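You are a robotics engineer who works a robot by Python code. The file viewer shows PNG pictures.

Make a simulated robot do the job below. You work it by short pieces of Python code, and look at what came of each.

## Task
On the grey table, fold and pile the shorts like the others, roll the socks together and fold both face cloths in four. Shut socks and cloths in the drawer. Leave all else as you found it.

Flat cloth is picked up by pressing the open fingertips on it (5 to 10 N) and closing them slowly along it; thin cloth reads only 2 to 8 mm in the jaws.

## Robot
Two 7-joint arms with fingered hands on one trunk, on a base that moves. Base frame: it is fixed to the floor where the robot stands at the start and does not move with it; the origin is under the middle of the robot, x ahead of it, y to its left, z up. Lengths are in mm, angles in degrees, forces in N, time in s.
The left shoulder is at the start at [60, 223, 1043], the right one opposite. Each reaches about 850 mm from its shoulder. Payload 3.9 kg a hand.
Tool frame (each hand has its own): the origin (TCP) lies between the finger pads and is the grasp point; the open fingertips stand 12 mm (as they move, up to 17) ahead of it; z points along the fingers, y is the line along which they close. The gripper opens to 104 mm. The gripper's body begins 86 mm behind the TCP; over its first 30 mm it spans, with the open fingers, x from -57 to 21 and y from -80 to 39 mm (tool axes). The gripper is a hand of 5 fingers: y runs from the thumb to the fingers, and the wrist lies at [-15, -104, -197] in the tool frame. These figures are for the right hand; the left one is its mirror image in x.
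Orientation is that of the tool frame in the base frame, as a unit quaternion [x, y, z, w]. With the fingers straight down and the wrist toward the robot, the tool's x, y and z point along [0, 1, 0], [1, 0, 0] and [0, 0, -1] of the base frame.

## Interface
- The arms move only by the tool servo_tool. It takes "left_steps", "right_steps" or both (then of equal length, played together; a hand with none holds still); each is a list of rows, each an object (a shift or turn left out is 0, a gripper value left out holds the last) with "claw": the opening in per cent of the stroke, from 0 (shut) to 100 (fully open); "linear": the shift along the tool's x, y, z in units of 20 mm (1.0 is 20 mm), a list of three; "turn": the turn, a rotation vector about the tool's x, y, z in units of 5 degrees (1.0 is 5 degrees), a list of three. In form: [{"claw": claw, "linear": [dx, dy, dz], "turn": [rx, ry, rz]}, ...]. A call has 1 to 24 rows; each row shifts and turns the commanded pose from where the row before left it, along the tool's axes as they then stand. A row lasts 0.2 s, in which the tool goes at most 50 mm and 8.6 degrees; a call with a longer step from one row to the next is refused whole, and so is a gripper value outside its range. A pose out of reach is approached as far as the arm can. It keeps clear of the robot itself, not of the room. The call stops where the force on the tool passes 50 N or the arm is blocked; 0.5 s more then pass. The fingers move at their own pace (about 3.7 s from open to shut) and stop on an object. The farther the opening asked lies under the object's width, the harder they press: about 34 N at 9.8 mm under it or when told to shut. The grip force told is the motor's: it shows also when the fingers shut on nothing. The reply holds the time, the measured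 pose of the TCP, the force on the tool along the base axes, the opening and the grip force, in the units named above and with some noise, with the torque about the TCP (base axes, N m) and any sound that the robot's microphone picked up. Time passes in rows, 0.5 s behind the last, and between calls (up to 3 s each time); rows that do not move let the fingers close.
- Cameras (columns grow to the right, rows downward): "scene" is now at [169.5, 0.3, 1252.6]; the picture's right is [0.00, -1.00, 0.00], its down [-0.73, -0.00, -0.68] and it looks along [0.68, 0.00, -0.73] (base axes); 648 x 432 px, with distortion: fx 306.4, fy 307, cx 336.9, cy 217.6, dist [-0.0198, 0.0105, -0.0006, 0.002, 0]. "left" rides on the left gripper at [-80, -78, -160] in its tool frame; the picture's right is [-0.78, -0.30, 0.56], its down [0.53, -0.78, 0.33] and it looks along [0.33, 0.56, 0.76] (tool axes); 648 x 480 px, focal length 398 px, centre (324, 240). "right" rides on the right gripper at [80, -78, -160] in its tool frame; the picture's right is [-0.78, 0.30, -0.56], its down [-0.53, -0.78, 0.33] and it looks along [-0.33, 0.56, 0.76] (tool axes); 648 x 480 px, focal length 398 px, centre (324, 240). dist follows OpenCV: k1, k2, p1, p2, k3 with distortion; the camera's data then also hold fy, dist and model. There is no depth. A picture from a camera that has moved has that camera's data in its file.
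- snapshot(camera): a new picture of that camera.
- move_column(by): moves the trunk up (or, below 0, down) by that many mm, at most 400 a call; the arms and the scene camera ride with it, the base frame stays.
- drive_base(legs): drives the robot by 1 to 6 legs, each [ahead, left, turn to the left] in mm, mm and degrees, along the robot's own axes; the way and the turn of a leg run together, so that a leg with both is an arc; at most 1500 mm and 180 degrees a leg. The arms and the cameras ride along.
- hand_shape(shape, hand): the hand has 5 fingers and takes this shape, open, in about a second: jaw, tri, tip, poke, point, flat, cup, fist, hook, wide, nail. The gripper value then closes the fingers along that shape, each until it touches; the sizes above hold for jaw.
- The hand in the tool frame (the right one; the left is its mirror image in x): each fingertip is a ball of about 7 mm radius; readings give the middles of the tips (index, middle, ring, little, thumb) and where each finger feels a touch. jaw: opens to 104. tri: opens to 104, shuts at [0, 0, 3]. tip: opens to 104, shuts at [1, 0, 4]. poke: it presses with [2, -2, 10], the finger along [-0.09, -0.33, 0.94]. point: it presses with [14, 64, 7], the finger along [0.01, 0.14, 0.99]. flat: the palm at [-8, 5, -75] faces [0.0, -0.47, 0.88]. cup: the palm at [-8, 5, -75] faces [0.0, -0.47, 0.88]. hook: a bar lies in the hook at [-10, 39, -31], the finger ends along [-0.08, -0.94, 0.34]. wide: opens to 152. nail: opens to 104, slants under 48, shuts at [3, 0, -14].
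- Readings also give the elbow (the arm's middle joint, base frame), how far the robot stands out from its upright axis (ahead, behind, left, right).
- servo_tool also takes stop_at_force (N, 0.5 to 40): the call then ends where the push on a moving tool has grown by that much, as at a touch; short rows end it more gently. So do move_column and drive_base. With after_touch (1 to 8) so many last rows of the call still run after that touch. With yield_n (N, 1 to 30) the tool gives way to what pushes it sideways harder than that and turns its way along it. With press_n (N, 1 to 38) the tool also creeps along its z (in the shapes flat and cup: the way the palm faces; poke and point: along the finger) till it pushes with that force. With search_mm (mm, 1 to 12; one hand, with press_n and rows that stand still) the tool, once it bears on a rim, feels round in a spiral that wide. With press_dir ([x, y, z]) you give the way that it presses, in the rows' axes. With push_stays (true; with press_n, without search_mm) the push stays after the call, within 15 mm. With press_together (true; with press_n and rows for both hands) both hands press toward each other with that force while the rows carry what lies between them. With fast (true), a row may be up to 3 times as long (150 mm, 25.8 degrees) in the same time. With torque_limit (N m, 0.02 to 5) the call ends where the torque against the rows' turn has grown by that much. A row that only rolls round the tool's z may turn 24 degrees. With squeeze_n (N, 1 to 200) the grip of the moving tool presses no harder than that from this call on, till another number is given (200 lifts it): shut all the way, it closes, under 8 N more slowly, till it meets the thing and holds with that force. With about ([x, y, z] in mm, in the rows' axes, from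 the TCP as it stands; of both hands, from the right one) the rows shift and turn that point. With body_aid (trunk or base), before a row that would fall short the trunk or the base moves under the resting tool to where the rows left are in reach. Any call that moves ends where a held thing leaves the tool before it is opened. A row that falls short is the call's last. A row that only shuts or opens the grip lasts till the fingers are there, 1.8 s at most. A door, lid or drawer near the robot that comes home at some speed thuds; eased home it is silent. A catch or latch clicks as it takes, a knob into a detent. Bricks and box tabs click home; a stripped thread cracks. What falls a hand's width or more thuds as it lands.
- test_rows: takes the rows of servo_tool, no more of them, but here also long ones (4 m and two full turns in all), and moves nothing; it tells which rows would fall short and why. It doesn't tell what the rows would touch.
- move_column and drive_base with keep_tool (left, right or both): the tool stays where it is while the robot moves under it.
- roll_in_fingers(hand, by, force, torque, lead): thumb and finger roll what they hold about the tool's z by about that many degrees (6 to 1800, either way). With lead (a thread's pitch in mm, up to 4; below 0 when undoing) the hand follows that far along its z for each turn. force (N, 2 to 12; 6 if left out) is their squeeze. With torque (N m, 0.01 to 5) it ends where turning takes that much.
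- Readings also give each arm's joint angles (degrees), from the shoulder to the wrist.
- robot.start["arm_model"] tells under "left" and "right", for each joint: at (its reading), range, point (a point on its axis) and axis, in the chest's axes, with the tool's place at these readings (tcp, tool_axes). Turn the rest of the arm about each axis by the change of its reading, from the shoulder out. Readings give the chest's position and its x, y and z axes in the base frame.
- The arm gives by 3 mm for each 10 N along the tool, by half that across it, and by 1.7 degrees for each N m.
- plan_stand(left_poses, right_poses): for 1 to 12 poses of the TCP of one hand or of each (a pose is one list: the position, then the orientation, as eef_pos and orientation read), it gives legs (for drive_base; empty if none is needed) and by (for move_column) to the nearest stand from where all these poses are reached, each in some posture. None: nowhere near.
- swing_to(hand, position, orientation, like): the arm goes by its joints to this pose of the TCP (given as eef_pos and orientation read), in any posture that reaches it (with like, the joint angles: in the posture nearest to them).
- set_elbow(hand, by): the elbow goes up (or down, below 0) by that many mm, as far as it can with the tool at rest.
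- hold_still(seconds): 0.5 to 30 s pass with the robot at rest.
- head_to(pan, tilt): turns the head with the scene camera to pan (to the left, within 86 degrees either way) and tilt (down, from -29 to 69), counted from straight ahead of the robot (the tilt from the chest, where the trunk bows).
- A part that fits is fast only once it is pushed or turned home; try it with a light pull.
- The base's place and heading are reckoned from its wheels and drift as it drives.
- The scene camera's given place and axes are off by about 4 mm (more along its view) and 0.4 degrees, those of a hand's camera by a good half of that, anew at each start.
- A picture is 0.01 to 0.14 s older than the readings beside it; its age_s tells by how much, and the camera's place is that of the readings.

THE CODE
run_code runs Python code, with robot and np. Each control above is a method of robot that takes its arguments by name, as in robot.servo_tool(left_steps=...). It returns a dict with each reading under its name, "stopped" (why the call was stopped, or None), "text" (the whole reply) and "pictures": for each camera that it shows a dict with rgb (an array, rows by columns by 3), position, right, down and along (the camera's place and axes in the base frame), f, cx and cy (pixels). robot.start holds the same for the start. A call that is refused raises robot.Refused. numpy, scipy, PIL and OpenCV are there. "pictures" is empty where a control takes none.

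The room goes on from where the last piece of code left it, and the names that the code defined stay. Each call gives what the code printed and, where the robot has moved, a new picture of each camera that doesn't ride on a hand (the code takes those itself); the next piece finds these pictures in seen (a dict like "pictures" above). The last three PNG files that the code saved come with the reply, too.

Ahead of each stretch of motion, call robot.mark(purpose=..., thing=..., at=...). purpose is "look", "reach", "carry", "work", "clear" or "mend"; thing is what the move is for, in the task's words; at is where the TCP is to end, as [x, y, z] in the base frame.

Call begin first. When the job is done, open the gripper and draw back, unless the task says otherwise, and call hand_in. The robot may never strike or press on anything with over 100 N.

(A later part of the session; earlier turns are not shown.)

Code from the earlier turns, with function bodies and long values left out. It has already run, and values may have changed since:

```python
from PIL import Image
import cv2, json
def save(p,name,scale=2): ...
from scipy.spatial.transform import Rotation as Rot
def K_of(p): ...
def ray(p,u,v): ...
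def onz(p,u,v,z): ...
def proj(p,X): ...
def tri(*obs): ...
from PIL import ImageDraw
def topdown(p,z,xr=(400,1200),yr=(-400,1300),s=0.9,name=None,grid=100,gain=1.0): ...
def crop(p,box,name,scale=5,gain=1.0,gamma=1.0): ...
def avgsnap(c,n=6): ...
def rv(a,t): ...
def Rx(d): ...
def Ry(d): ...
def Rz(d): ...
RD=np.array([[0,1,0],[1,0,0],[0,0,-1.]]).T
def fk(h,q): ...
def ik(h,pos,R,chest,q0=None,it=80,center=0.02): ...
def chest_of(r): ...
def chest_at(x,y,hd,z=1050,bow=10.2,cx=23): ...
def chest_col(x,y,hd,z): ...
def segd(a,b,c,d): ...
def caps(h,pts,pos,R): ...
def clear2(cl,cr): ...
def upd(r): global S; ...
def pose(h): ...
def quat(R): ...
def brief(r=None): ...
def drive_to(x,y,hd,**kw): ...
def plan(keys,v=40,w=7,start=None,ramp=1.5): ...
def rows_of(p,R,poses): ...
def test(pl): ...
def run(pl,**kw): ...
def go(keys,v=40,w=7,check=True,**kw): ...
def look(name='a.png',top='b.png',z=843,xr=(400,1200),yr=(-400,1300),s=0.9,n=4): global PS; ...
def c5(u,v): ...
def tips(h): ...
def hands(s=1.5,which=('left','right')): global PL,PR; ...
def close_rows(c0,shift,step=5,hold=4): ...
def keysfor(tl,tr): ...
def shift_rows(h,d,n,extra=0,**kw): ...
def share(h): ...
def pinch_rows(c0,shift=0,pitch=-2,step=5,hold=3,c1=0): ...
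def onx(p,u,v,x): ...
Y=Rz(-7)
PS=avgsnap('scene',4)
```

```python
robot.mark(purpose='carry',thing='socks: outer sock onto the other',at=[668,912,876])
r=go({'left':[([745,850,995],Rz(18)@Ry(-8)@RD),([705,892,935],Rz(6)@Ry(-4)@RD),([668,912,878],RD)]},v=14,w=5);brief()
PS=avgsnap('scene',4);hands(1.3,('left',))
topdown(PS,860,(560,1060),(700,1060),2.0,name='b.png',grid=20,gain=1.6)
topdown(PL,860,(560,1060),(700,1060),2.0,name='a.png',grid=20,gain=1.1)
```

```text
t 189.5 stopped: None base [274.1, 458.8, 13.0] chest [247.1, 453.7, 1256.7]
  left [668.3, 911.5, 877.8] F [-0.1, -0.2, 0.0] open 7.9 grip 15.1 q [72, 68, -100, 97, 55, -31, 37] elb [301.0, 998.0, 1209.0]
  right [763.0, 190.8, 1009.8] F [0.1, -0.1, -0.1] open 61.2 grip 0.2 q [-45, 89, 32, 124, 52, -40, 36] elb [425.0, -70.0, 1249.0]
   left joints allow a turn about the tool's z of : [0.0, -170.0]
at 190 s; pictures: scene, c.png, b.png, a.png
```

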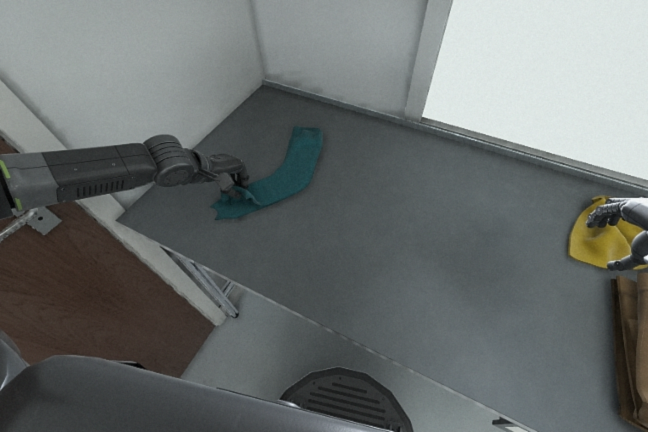

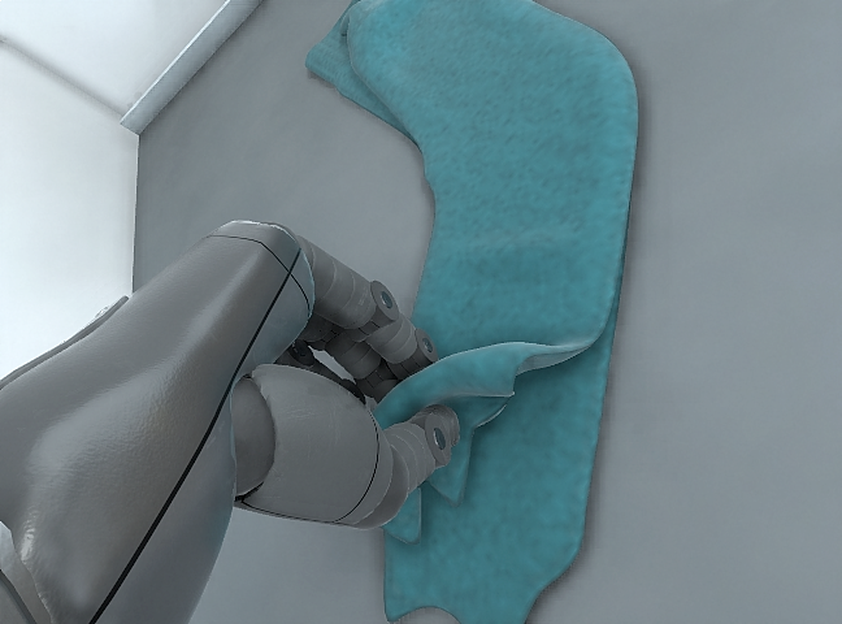

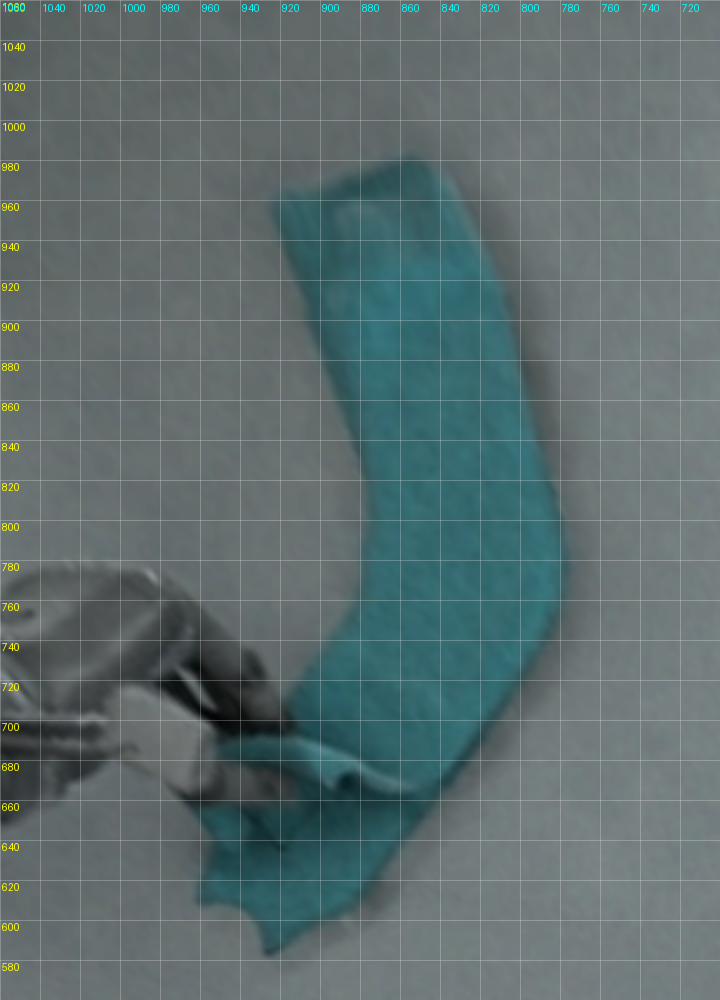

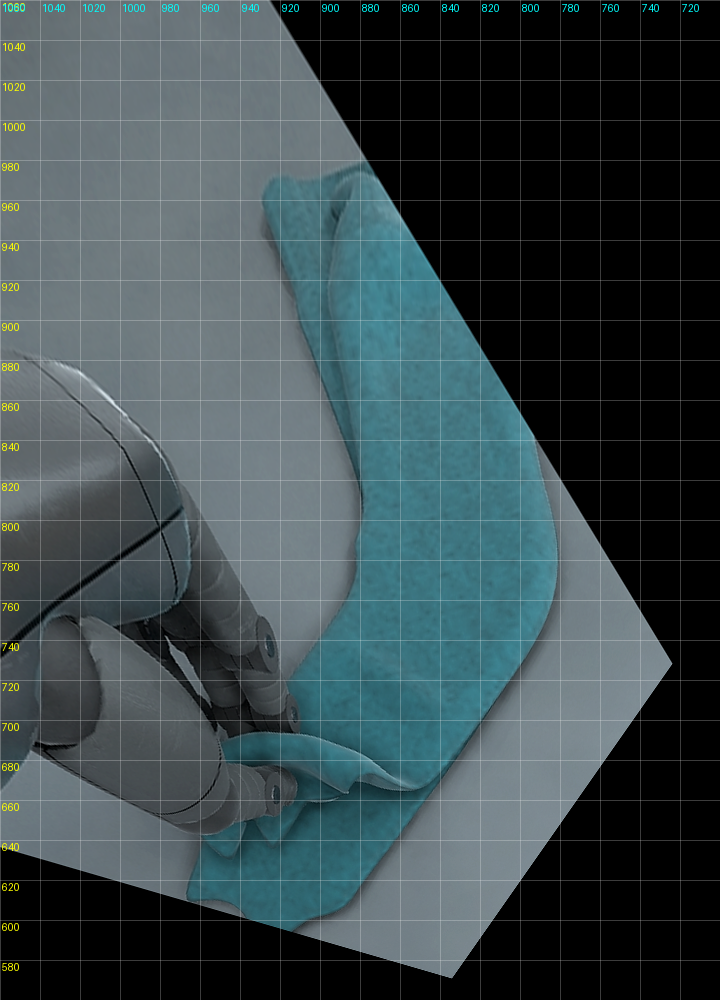

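```python
robot.mark(purpose='reach',thing='socks: both toes',at=[637,911,878])
GS=Rz(-37)@RD@Rx(-0.5)
r=go({'left':[([662,913,873],RD,58),([642,918,873],Rz(-6)@RD,58),([637,912,880],GS,58)]},v=[3,4,8],w=7);brief();print(tips('left'))
hands(1.5,('left',))
topdown(PL,860,(560,900),(740,1040),2.8,name='a.png',grid=20,gain=1.1)
```

```text
t 192.8 stopped: None base [274.1, 458.8, 13.0] chest [246.9, 453.8, 1256.7]
  left [636.6, 911.9, 880.8] F [0.1, -0.2, -0.1] open 60.8 grip 0.0 q [69, 70, -95, 88, 115, -36, -52] elb [288.0, 1000.0, 1208.0]
  right [762.9, 190.8, 1009.9] F [0.3, -0.3, 0.1] open 61.2 grip 0.1 q [-45, 89, 32, 124, 52, -40, 36] elb [425.0, -70.0, 1249.0]
   left joints allow a turn about the tool's z of : [140.0, -10.0]
[[663.7 885.1 877.4]
 [672.6 897.9 877.1]
 [683.5 911.1 881.7]
 [693.2 921.6 892.3]
 [606.6 935.3 877.8]]
at 193 s; pictures: scene, c.png, a.png
```

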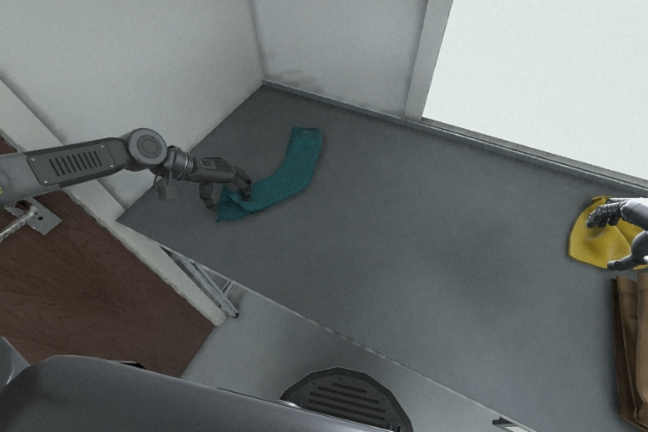

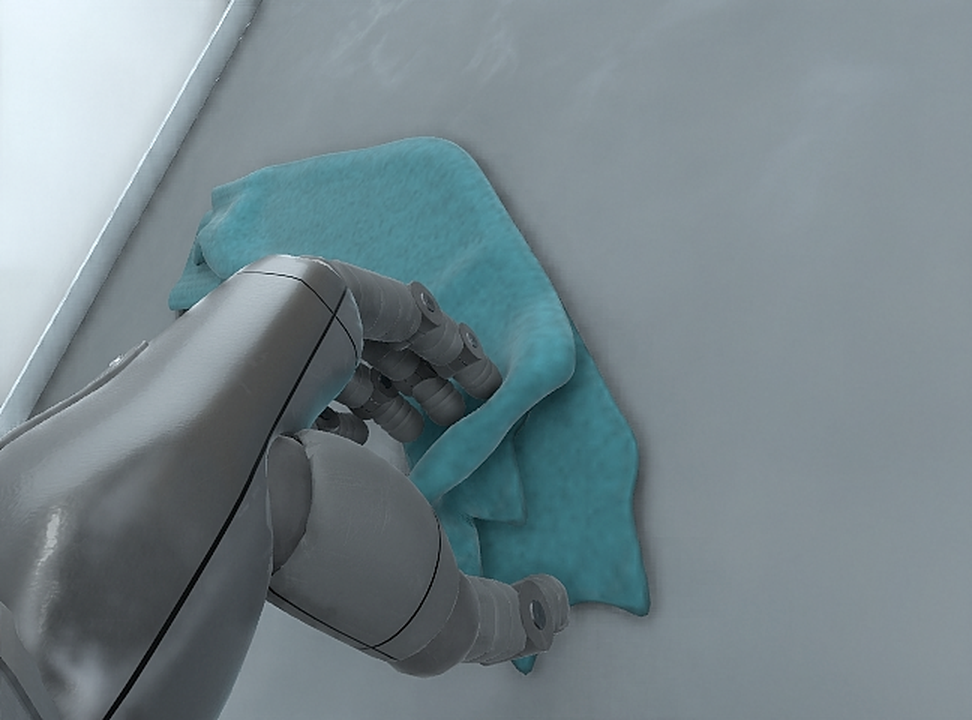

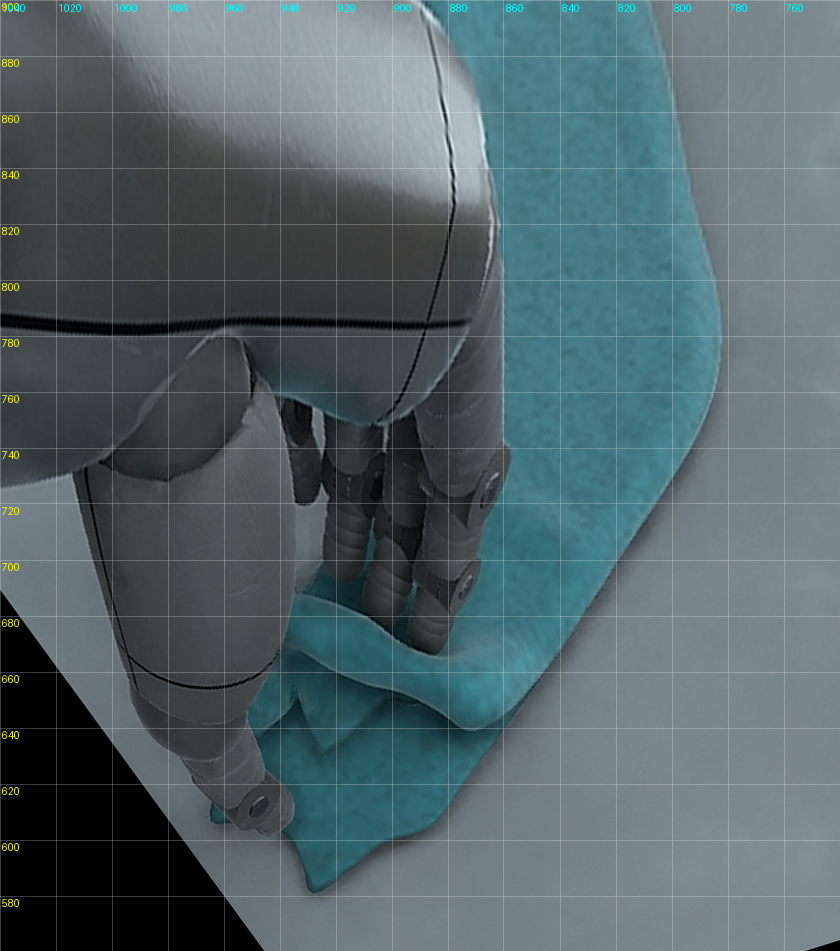

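```python
robot.mark(purpose='work',thing='socks: gather both toes into the core of the roll',at=[662,894,869])
r=upd(robot.servo_tool(left_steps=shift_rows('left',[6,-5,-10],3,5,claw=58),press_n=6));brief();print(share('left'))
r=upd(robot.servo_tool(left_steps=pinch_rows(58,22,pitch=-2),press_n=6,squeeze_n=12));brief();print(tips('left'))
hands(1.5,('left',))
PS=avgsnap('scene',4);crop(PS,(180,110,340,240),'b.png',6,1.7,0.9)
```

```text
t 194.7 stopped: None base [274.1, 458.8, 13.0] chest [246.2, 453.5, 1256.7]
  left [643.1, 907.1, 869.0] F [-1.0, 0.7, 6.2] open 60.5 grip 0.1 q [68, 68, -95, 86, 116, -34, -53] elb [296.0, 998.0, 1201.0]
  right [762.3, 190.5, 1010.1] F [0.3, 0.0, -0.4] open 61.2 grip 0.1 q [-45, 89, 32, 124, 52, -40, 36] elb [425.0, -70.0, 1249.0]
   left_mean force : [-1.31, 0.94, 7.32]
   right_mean force : [0.38, -0.08, -0.28]
   left joints allow a turn about the tool's z of : [130.0, -10.0]
[15. 23. -4.]
t 198.5 stopped: None base [274.1, 458.8, 13.0] chest [246.6, 453.0, 1256.7]
  left [661.9, 892.9, 869.1] F [0.1, -1.0, 5.7] open 5.0 grip 12.1 q [67, 65, -94, 85, 116, -33, -52] elb [309.0, 994.0, 1195.0]
  right [762.7, 190.2, 1009.9] F [0.2, -0.1, -0.2] open 61.2 grip 0.1 q [-45, 89, 32, 124, 52, -40, 36] elb [425.0, -70.0, 1249.0]
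   left_mean force : [0.24, -0.92, 5.7]
   right_mean force : [0.34, -0.06, -0.31]
   left joints allow a turn about the tool's z of : [130.0, -10.0]
[[666.3 883.6 865.7]
 [675.3 896.  866.8]
 [681.7 912.8 869.2]
 [691.4 924.2 881.7]
 [655.3 898.6 865.7]]
at 199 s; pictures: scene, c.png, b.png
```

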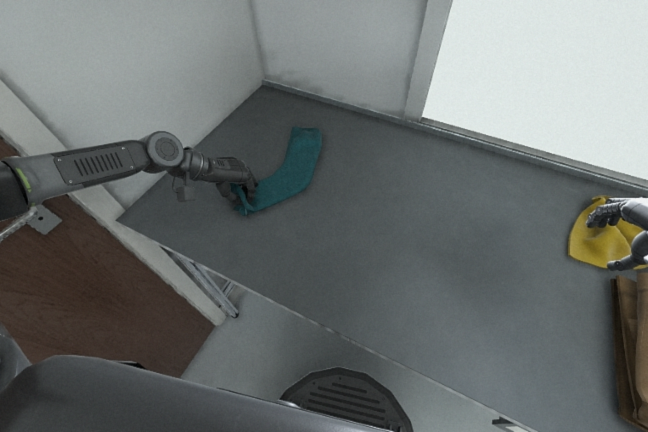

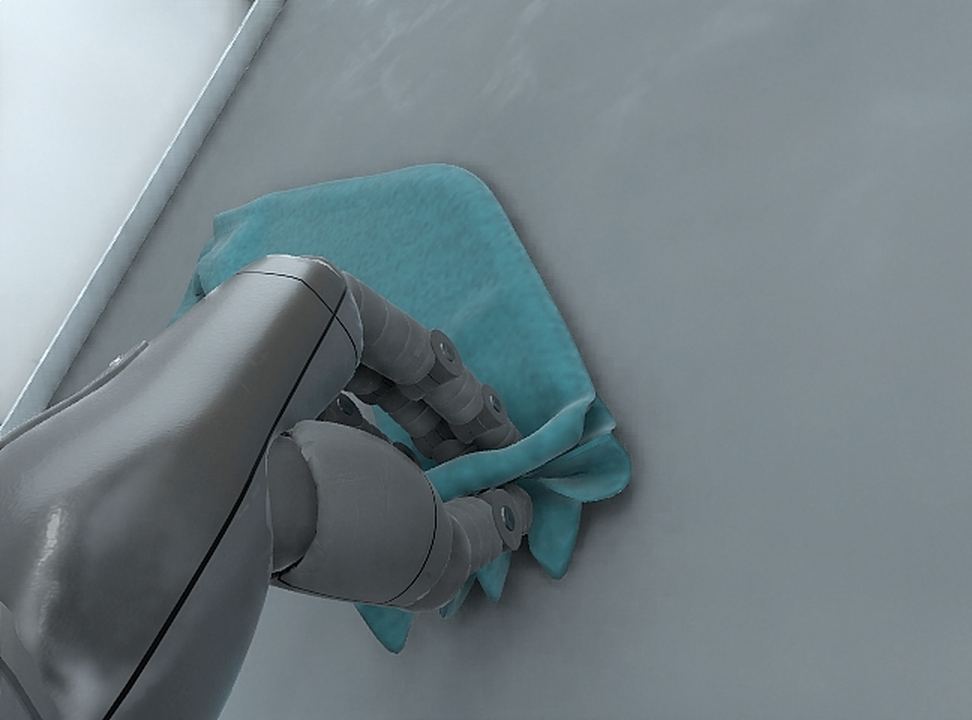

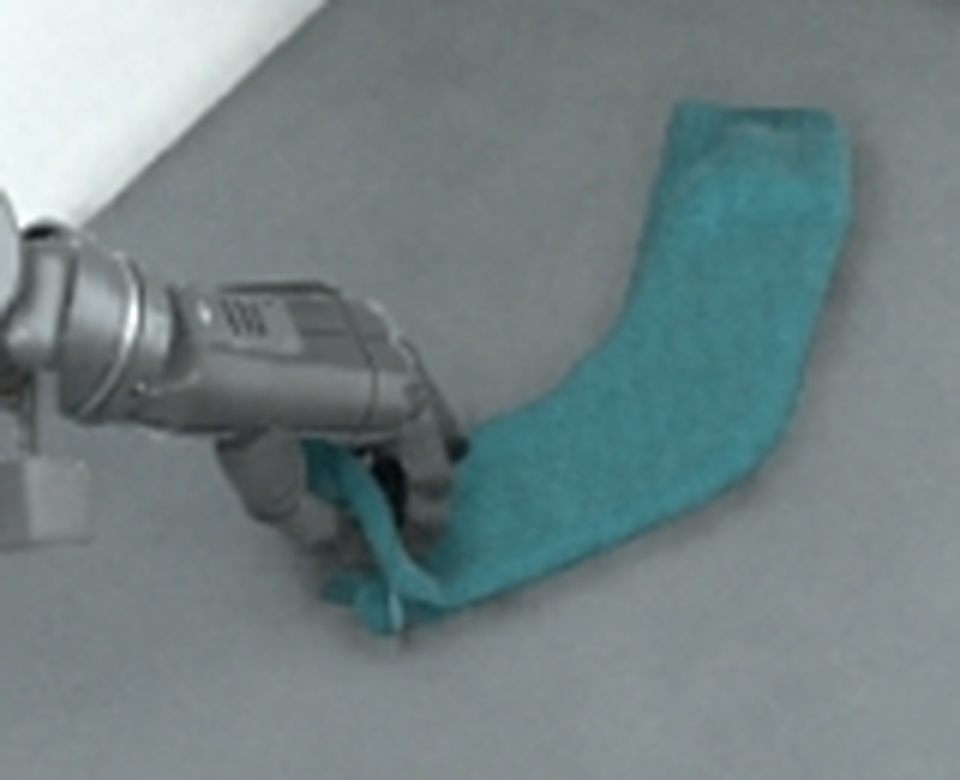

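```python
def tf_pose(O,yaw,T,F):
    T=np.array(T,float);F=np.array(F,float);d=np.linalg.norm(F-T);th=np.degrees(np.arctan2(T[1]-F[1],F[0]-T[0]))
    R=Rz(yaw)@RD@Rx(th);m=(T+F)/2;u=Rz(yaw)@np.array([1,0,0.])
    pos=np.array([O[0],O[1],0])+u*m[0]+np.array([0,0,m[1]])-R[:,2]*3.5
    return pos,R,float(np.clip((d-14.5)/1.04,0,100))
def tf_rows(states,vd=5,w=6,v=14,shut=None):
    """states: list of (O,yaw,T,F); the first is where the hand is"""
    out=[]
    for i,(a,b) in enumerate(zip(states[:-1],states[1:])):
        pa,Ra,ca=tf_pose(*a);pb,Rb,cb=tf_pose(*b)
        n=int(np.ceil(max(1,abs(cb-ca)/vd,np.degrees(Rot.from_matrix(Ra.T@Rb).magnitude())/w,np.linalg.norm(pb-pa)/v)))
        def polar(s):
            T=np.array(s[2],float);F=np.array(s[3],float);return np.r_[s[0],s[1],F,np.linalg.norm(F-T),np.arctan2(T[1]-F[1],F[0]-T[0])]
        A,B=polar(a),polar(b)
        for k in range(1,n+1):
            c=A+(B-A)*k/n;F=c[3:5];T=F+c[5]*np.array([-np.cos(c[6]),np.sin(c[6])])
            p,R,cl=tf_pose(c[:2],c[2],T,F)
            out.append((p,R,shut if (shut is not None and i==0) else round(cl,1)))
    return out
def TF(F,d,th): return (np.array(F)+d*np.array([-np.cos(np.radians(th)),np.sin(np.radians(th))])),np.array(F,float)
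O=(669,887);yw=-37
st=[(O,yw,*TF((0,867),19,-2)),(O,yw,*TF((8,880),19,52))]
pl={'left':tf_rows(st,shut=0)};print(len(pl['left']),test(pl))
robot.mark(purpose='work',thing='socks: roll',at=pl['left'][-1][0].round().tolist())
r=run(pl);brief();print(tips('left'))
hands(1.5,('left',))
PS=avgsnap('scene',4);crop(PS,(180,110,340,240),'b.png',6,1.7,0.9)
```

```text
9 every row is in reach
t 201.3 stopped: None base [274.1, 458.8, 13.0] chest [248.4, 452.8, 1257.5]
  left [672.6, 884.7, 885.9] F [1.4, 0.0, -2.0] open 2.9 grip 11.7 q [83, 30, -112, 58, 93, -80, -21] elb [483.0, 891.0, 1215.0]
  right [763.9, 190.1, 1009.2] F [0.5, -0.6, -0.4] open 61.2 grip 0.1 q [-45, 89, 32, 124, 52, -40, 36] elb [425.0, -70.0, 1250.0]
   left joints allow a turn about the tool's z of : [30.0, -140.0]
[[670.8 879.1 876.8]
 [680.4 892.9 877.5]
 [690.8 905.3 882.1]
 [708.7 911.7 889.3]
 [666.8 889.9 891.1]]
at 201 s; pictures: scene, c.png, b.png
```

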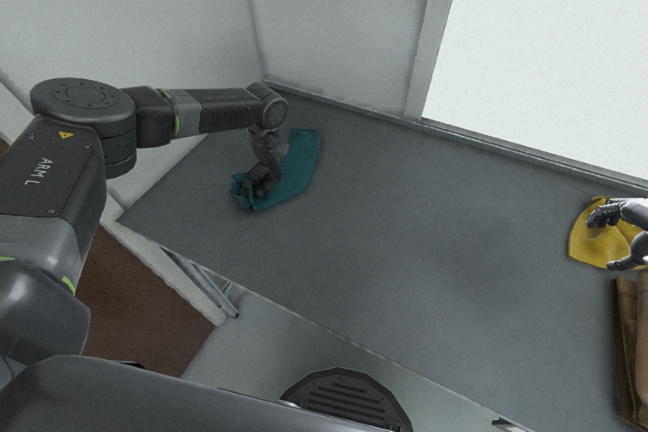

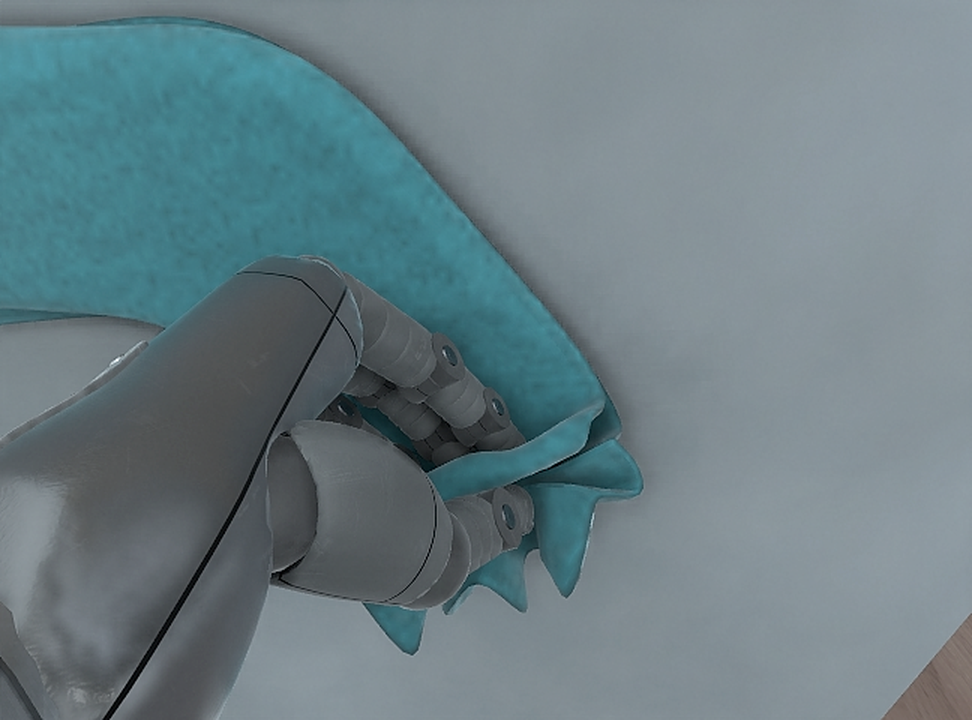

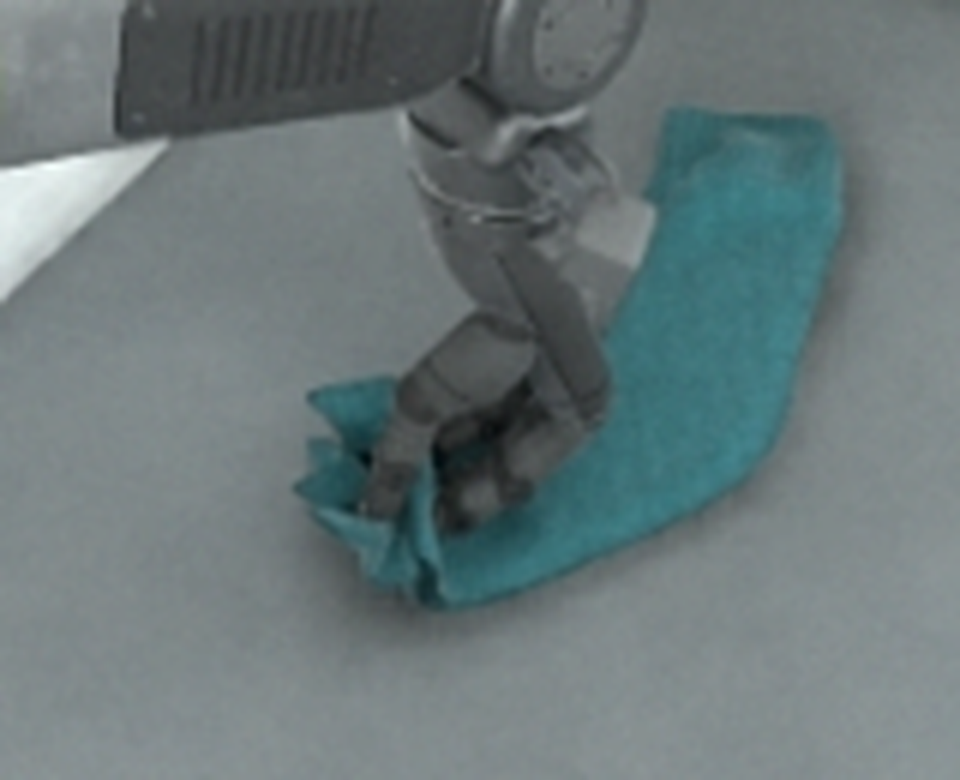

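```python
st=[(O,yw,*TF((8,879),17,52)),(O,yw,(10,893),(45,875)),(O,yw,(28,880),(75,874)),(O,yw,(22,905),(75,900)),(O,yw,(-35,905),(50,900))]
pl={'left':tf_rows(st)};print(len(pl['left']),test(pl))
robot.mark(purpose='work',thing='socks: roll',at=pl['left'][-1][0].round().tolist())
r=run(pl);brief();print(tips('left'))
hands(1.5,('left',))
PS=avgsnap('scene',4);crop(PS,(180,110,340,240),'b.png',6,1.7,0.9)
```

```text
18 every row is in reach
t 205.3 stopped: None base [274.1, 458.8, 13.0] chest [247.1, 453.8, 1256.7]
  left [674.3, 882.7, 906.1] F [0.1, -0.3, 0.1] open 69.1 grip 0.1 q [75, 63, -96, 87, 104, -41, -37] elb [326.0, 992.0, 1213.0]
  right [763.0, 190.8, 1009.9] F [0.4, -0.2, 0.0] open 61.2 grip 0.0 q [-45, 89, 32, 124, 52, -40, 36] elb [425.0, -70.0, 1249.0]
   left joints allow a turn about the tool's z of : [140.0, -190.0]
[[704.  852.8 898.8]
 [713.6 867.1 900. ]
 [724.4 879.1 903.5]
 [734.6 888.9 916.9]
 [639.8 908.9 905.4]]
at 205 s; pictures: scene, c.png, b.png
```

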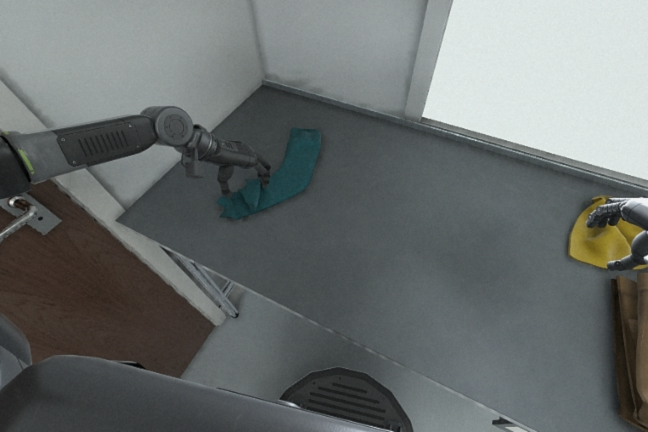

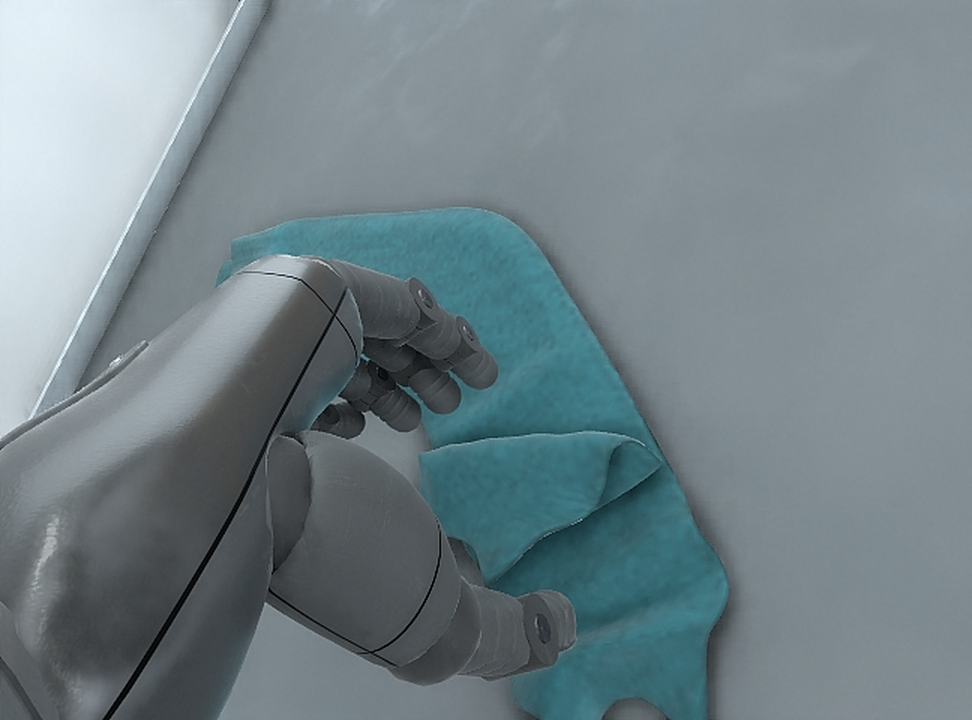

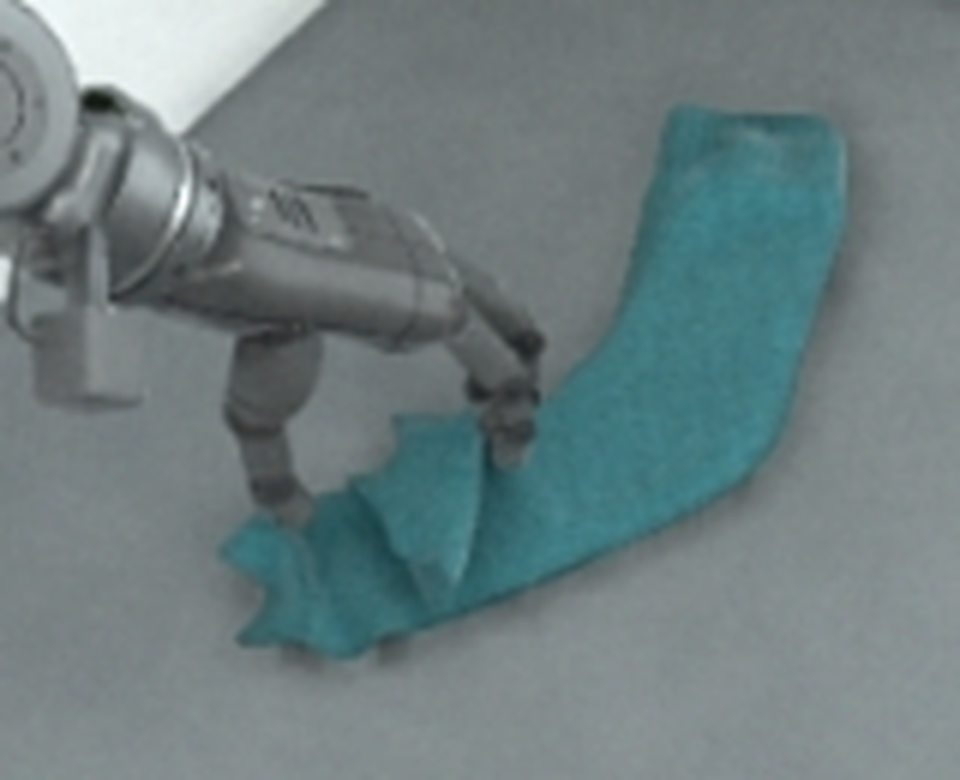

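```python
def stripmap(p,O,yaw,z,sr=(-120,260),tr=(-110,110),s=3.2,name=None,gain=1.1):
    u=Rz(yaw)@np.array([1,0,0.]);v=Rz(yaw)@np.array([0,1,0.])
    W=int((sr[1]-sr[0])*s);H=int((tr[1]-tr[0])*s);jj,ii=np.meshgrid(np.arange(W),np.arange(H))
    X=np.array([O[0],O[1],z])+(sr[0]+jj[...,None]/s)*u+(tr[1]-ii[...,None]/s)*v
    uv=proj(p,X.reshape(-1,3)).reshape(H,W,2).astype(np.float32)
    im=np.clip(cv2.remap(p['rgb'],uv[...,0],uv[...,1],cv2.INTER_CUBIC)*gain,0,255).astype(np.uint8)
    im=Image.fromarray(im);d=ImageDraw.Draw(im,'RGBA')
    for a in range(int(np.ceil(sr[0]/20))*20,sr[1]+1,20):
        j=(a-sr[0])*s;d.line([(j,0),(j,H)],fill=(255,255,255,50));d.text((j+2,2),str(a),fill=(255,255,0,255))
    for a in range(int(np.ceil(tr[0]/20))*20,tr[1]+1,20):
        i=(tr[1]-a)*s;d.line([(0,i),(W,i)],fill=(255,255,255,50));d.text((2,i+1),str(a),fill=(255,255,0,255))
    if name: im.save(name)
    return im
stripmap(PL,O,yw,858,name='a.png');stripmap(PS,O,yw,858,name='b.png',gain=1.7)
def st_of(X,O,yaw): 
    X=np.array(X,float);return np.r_[(Rz(-yaw)@(X-[O[0],O[1],0]))].round(1)
def b6(u,v): return 180+u/6-0.4,110+v/6-0.4
print(st_of(tri((PL,421/1.5,453/1.5),(PS,*b6(395,417)))[0],O,yw),st_of(tri((PL,660/1.5,466/1.5),(PS,*b6(435,612)))[0],O,yw),st_of(tri((PL,728/1.5,580/1.5),(PS,*b6(350,658)))[0],O,yw))
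```

```text
[ 10.2   5.8 928.4] [ -5.4 -37.9 856.7] [-45.  -37.5 848.2]
at 205 s; pictures: a.png, b.png
```

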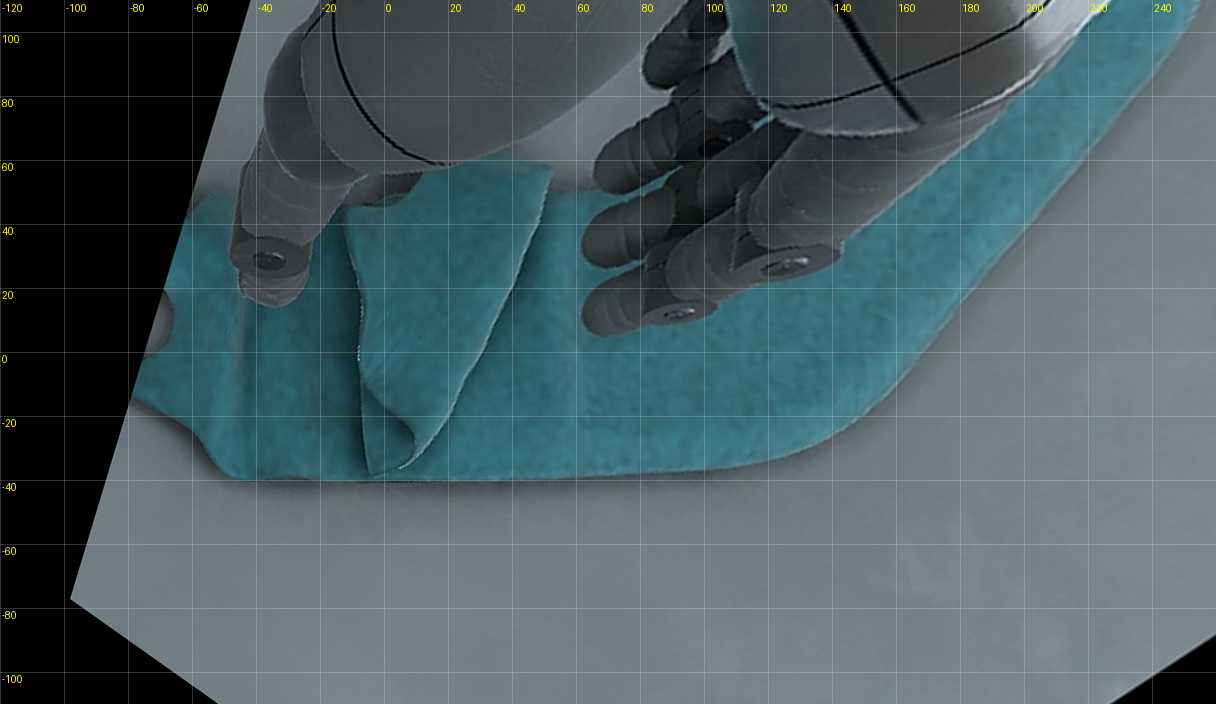

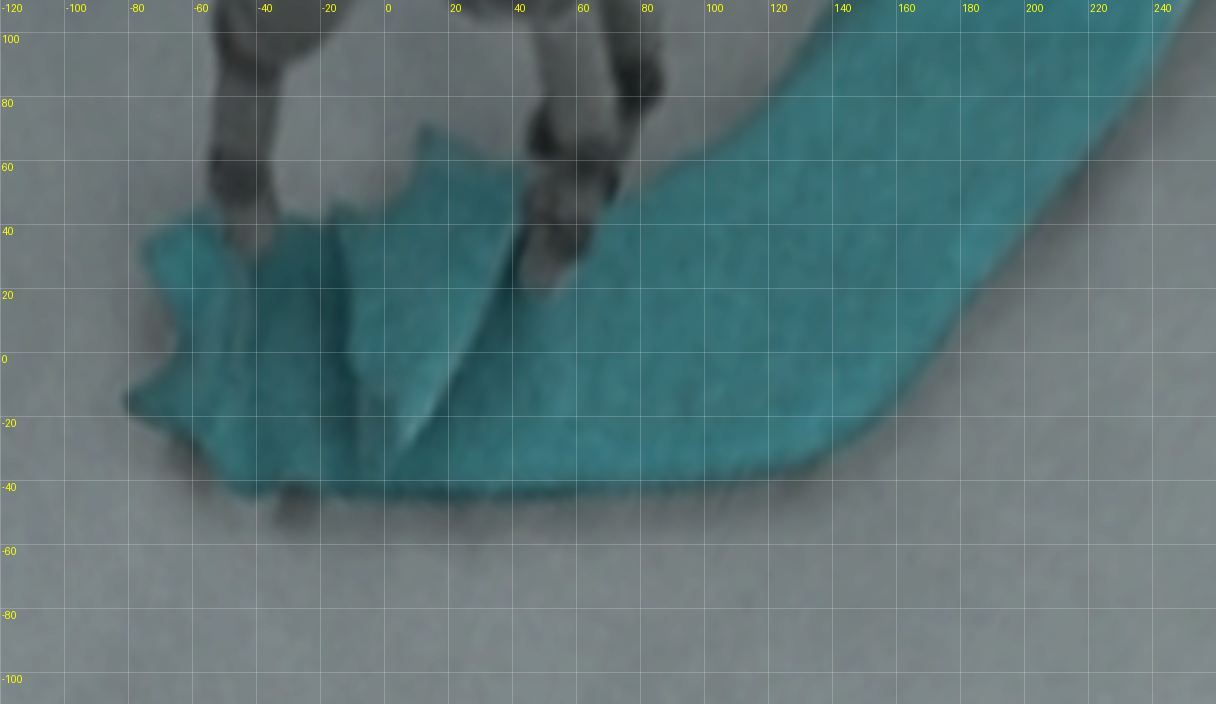

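```python
def here(O,yaw):
    t=tips('left');T=st_of(t[4],O,yaw);F=st_of((t[0]+t[1])/2,O,yaw);return T,F
def sh(O,yaw,t,s=0): return tuple(np.array(O)+(Rz(yaw)@[s,t,0])[:2])
O1=sh(O,yw,-6)
p,R,cl=tf_pose(O1,yw,(-69,876),(-16,876))
robot.mark(purpose='work',thing='socks: roll',at=p.round().tolist())
r=go({'left':[(p+[0,0,20],R,cl),(p,R,cl)]},v=[8,8]);
r=upd(robot.servo_tool(left_steps=shift_rows('left',[0,0,-8],2,5,claw=cl),press_n=6));brief();print(share('left'),here(O,yw))
hands(1.2,('left',));Image.open('c.png').save('a.png')
r=upd(robot.servo_tool(left_steps=pinch_rows(cl,17,pitch=-2),press_n=6,squeeze_n=12));brief();print(here(O,yw))
hands(1.2,('left',))
```

```text
t 209.8 stopped: None base [274.1, 458.8, 13.0] chest [246.2, 453.3, 1256.6]
  left [631.6, 907.5, 868.3] F [-1.1, -0.2, 5.9] open 37.1 grip 0.0 q [66, 70, -93, 88, 113, -35, -51] elb [286.0, 1000.0, 1201.0]
  right [762.3, 190.4, 1010.1] F [0.4, -0.1, 0.1] open 61.2 grip 0.0 q [-45, 89, 32, 124, 52, -40, 36] elb [425.0, -70.0, 1249.0]
   left_mean force : [-1.03, -0.13, 6.37]
   right_mean force : [0.29, -0.08, 0.1]
   left joints allow a turn about the tool's z of : [140.0, -10.0]
[ 9.  9. -2.] (array([-69.7,  -5.6, 865.7]), array([-16.3,  -3.2, 863.8]))
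t 212.4 stopped: None base [274.1, 458.8, 13.0] chest [246.4, 453.3, 1256.6]
  left [645.0, 898.0, 866.9] F [-0.6, -0.4, 6.0] open 11.5 grip 11.9 q [64, 68, -92, 87, 114, -33, -52] elb [294.0, 997.0, 1195.0]
  right [762.4, 190.3, 1010.0] F [0.2, 0.1, 0.4] open 61.2 grip 0.1 q [-45, 89, 32, 124, 52, -40, 36] elb [425.0, -70.0, 1249.0]
   left_mean force : [-1.01, 0.0, 6.67]
   right_mean force : [0.33, 0.0, 0.17]
   left joints allow a turn about the tool's z of : [140.0, -10.0]
(array([-31.9,  -6.7, 865.7]), array([-14.8,  -3.3, 864.4]))
at 213 s; pictures: scene, a.png, c.png
```

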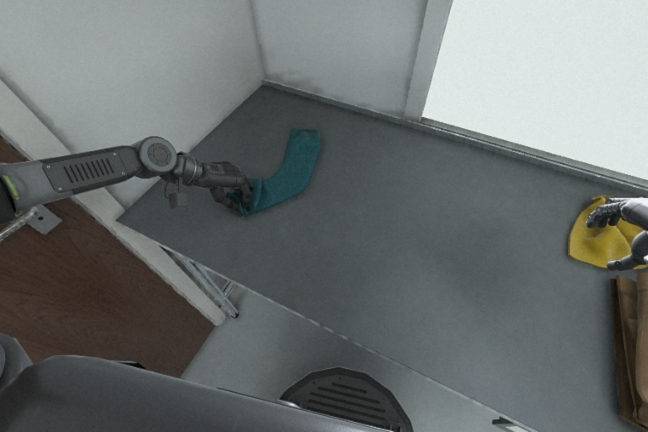

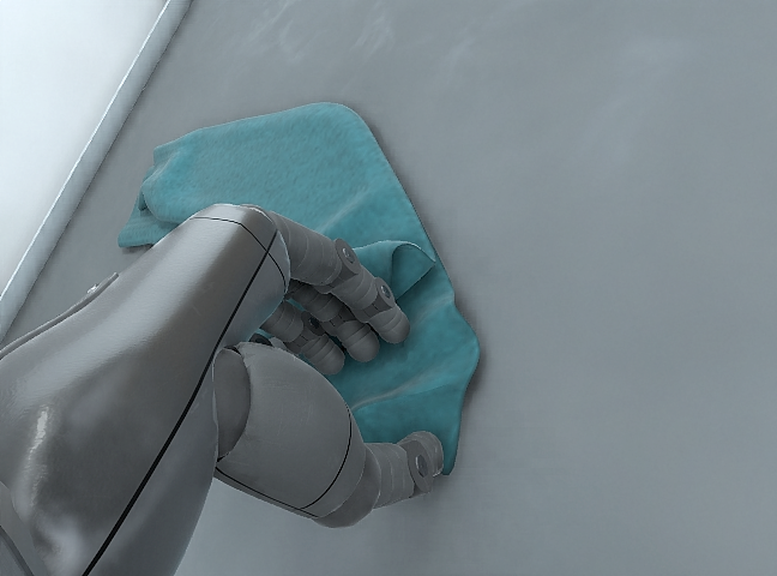

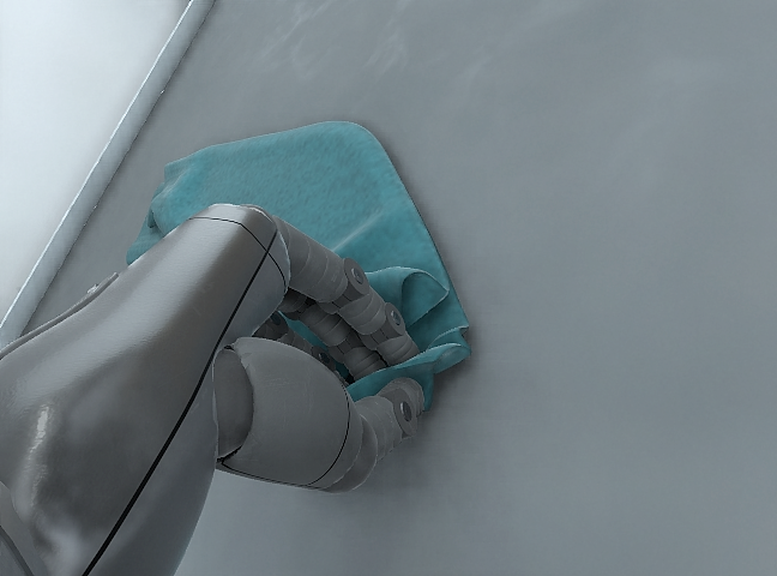

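```python
def tf_seq(states,shut_until=0,**kw):
    out=[]
    for i in range(len(states)-1):
        seg=tf_rows(states[i:i+2],**kw)
        if i<shut_until: seg=[(p,R,0) for p,R,c in seg]
        out+=seg
    return out
st=[(O1,yw,*TF((-15,862),18,-2)),(O1,yw,*TF((-10,890),18,14)),(O1,yw,*TF((15,900),18,38)),(O1,yw,*TF((36,892),18,52))]
pl={'left':tf_seq(st,3,v=10)};print(len(pl['left']),test(pl))
robot.mark(purpose='work',thing='socks: roll',at=pl['left'][-1][0].round().tolist())
r=run(pl);brief();print(here(O,yw))
hands(1.3,('left',))
PS=avgsnap('scene',4);crop(PS,(180,110,340,240),'b.png',6,1.7,0.9)
```

```text
12 every row is in reach
t 215.6 stopped: None base [274.1, 458.8, 13.0] chest [248.0, 453.2, 1257.2]
  left [691.4, 861.6, 897.6] F [1.2, 0.0, -1.7] open 5.0 grip 12.1 q [82, 27, -108, 56, 91, -83, -20] elb [495.0, 875.0, 1211.0]
  right [763.5, 190.6, 1009.7] F [0.3, -0.1, -0.1] open 61.2 grip 0.1 q [-45, 89, 32, 124, 52, -40, 36] elb [425.0, -70.1, 1250.0]
   left joints allow a turn about the tool's z of : [30.0, -130.0]
(array([ 27.6,  -7.7, 901.7]), array([ 35.9,  -4.5, 888.1]))
at 216 s; pictures: scene, c.png, b.png
```

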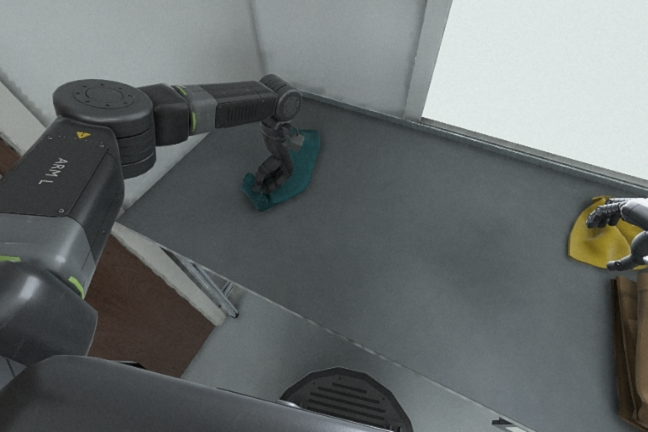

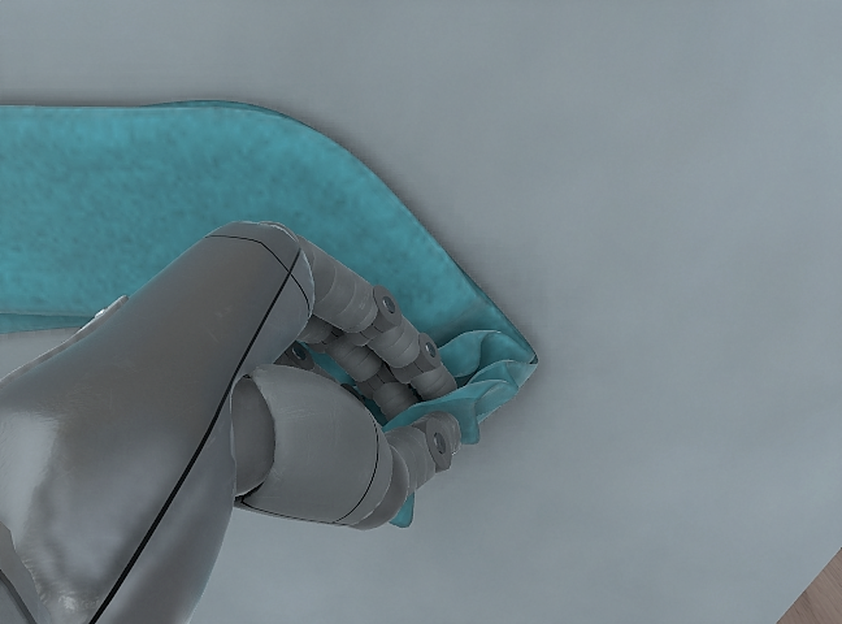

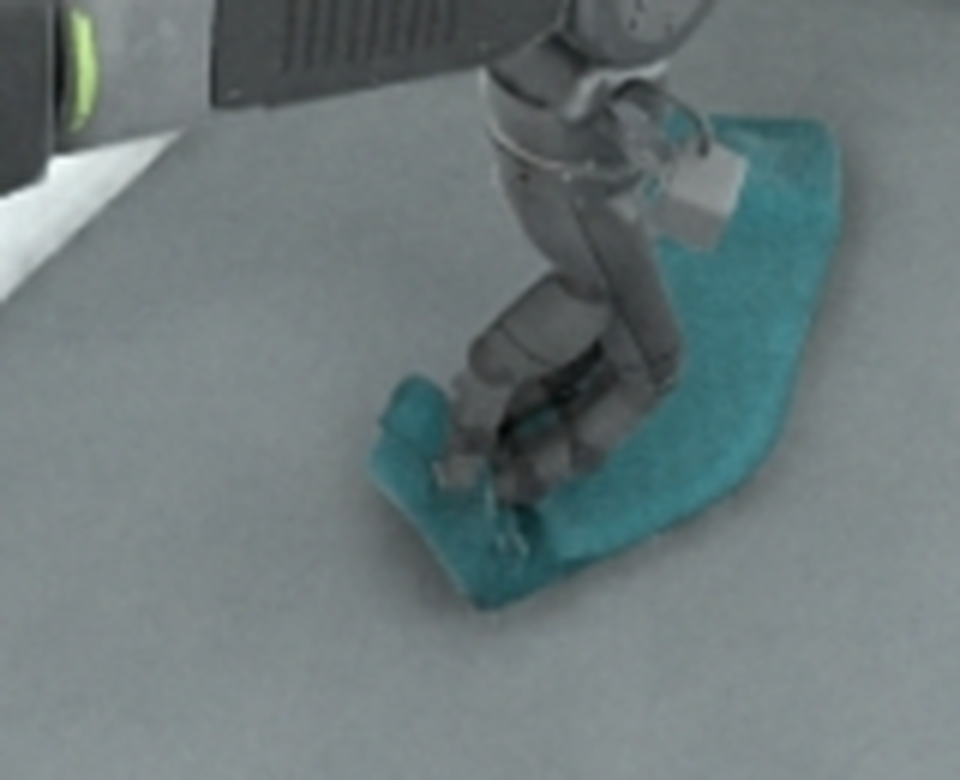

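```python
st=[(O1,yw,*TF((36,888),18,52)),(O1,yw,*TF((50,882),18,48)),(O1,yw,(48,892),(78,878)),(O1,yw,(60,880),(100,877)),(O1,yw,(55,870),(98,876))]
pl={'left':tf_seq(st,1,v=10)};print(len(pl['left']),test(pl))
robot.mark(purpose='work',thing='socks: roll',at=pl['left'][-1][0].round().tolist())
r=run(pl);brief();print(here(O,yw))
hands(1.2,('left',));Image.open('c.png').save('a.png')
st=[(O1,yw,(55,870),(98,876)),(O1,yw,(45,905),(98,905)),(O1,yw,(-12,905),(75,908))]
r=run({'left':tf_seq(st,0,v=14)});brief()
hands(1.3,('left',))
PS=avgsnap('scene',4);crop(PS,(180,110,340,240),'b.png',6,1.7,0.9)
```

```text
13 every row is in reach
t 218.5 stopped: None base [274.1, 458.8, 13.0] chest [247.1, 453.8, 1257.1]
  left [726.7, 837.1, 876.9] F [-0.2, -0.4, 0.4] open 29.2 grip 0.1 q [62, 56, -84, 81, 109, -32, -45] elb [351.0, 973.0, 1166.0]
  right [763.1, 190.8, 1009.8] F [0.4, -0.1, 0.0] open 61.2 grip 0.1 q [-45, 89, 32, 124, 52, -40, 36] elb [425.0, -70.1, 1250.0]
   left joints allow a turn about the tool's z of : [120.0, -10.0]
(array([ 55. ,  -4. , 870.9]), array([ 98.2,  -2.6, 875.8]))
t 221.0 stopped: None base [274.1, 458.8, 13.0] chest [247.1, 453.7, 1256.7]
  left [689.9, 862.4, 910.0] F [0.1, -0.3, 0.6] open 71.3 grip 0.1 q [70, 63, -89, 88, 105, -38, -38] elb [326.0, 990.0, 1198.0]
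  right [763.0, 190.7, 1009.8] F [0.3, 0.0, 0.0] open 61.2 grip 0.0 q [-45, 89, 32, 124, 52, -40, 36] elb [425.0, -70.0, 1249.0]
   left joints allow a turn about the tool's z of : [140.0, -10.0]
at 221 s; pictures: scene, a.png, c.png, b.png
```

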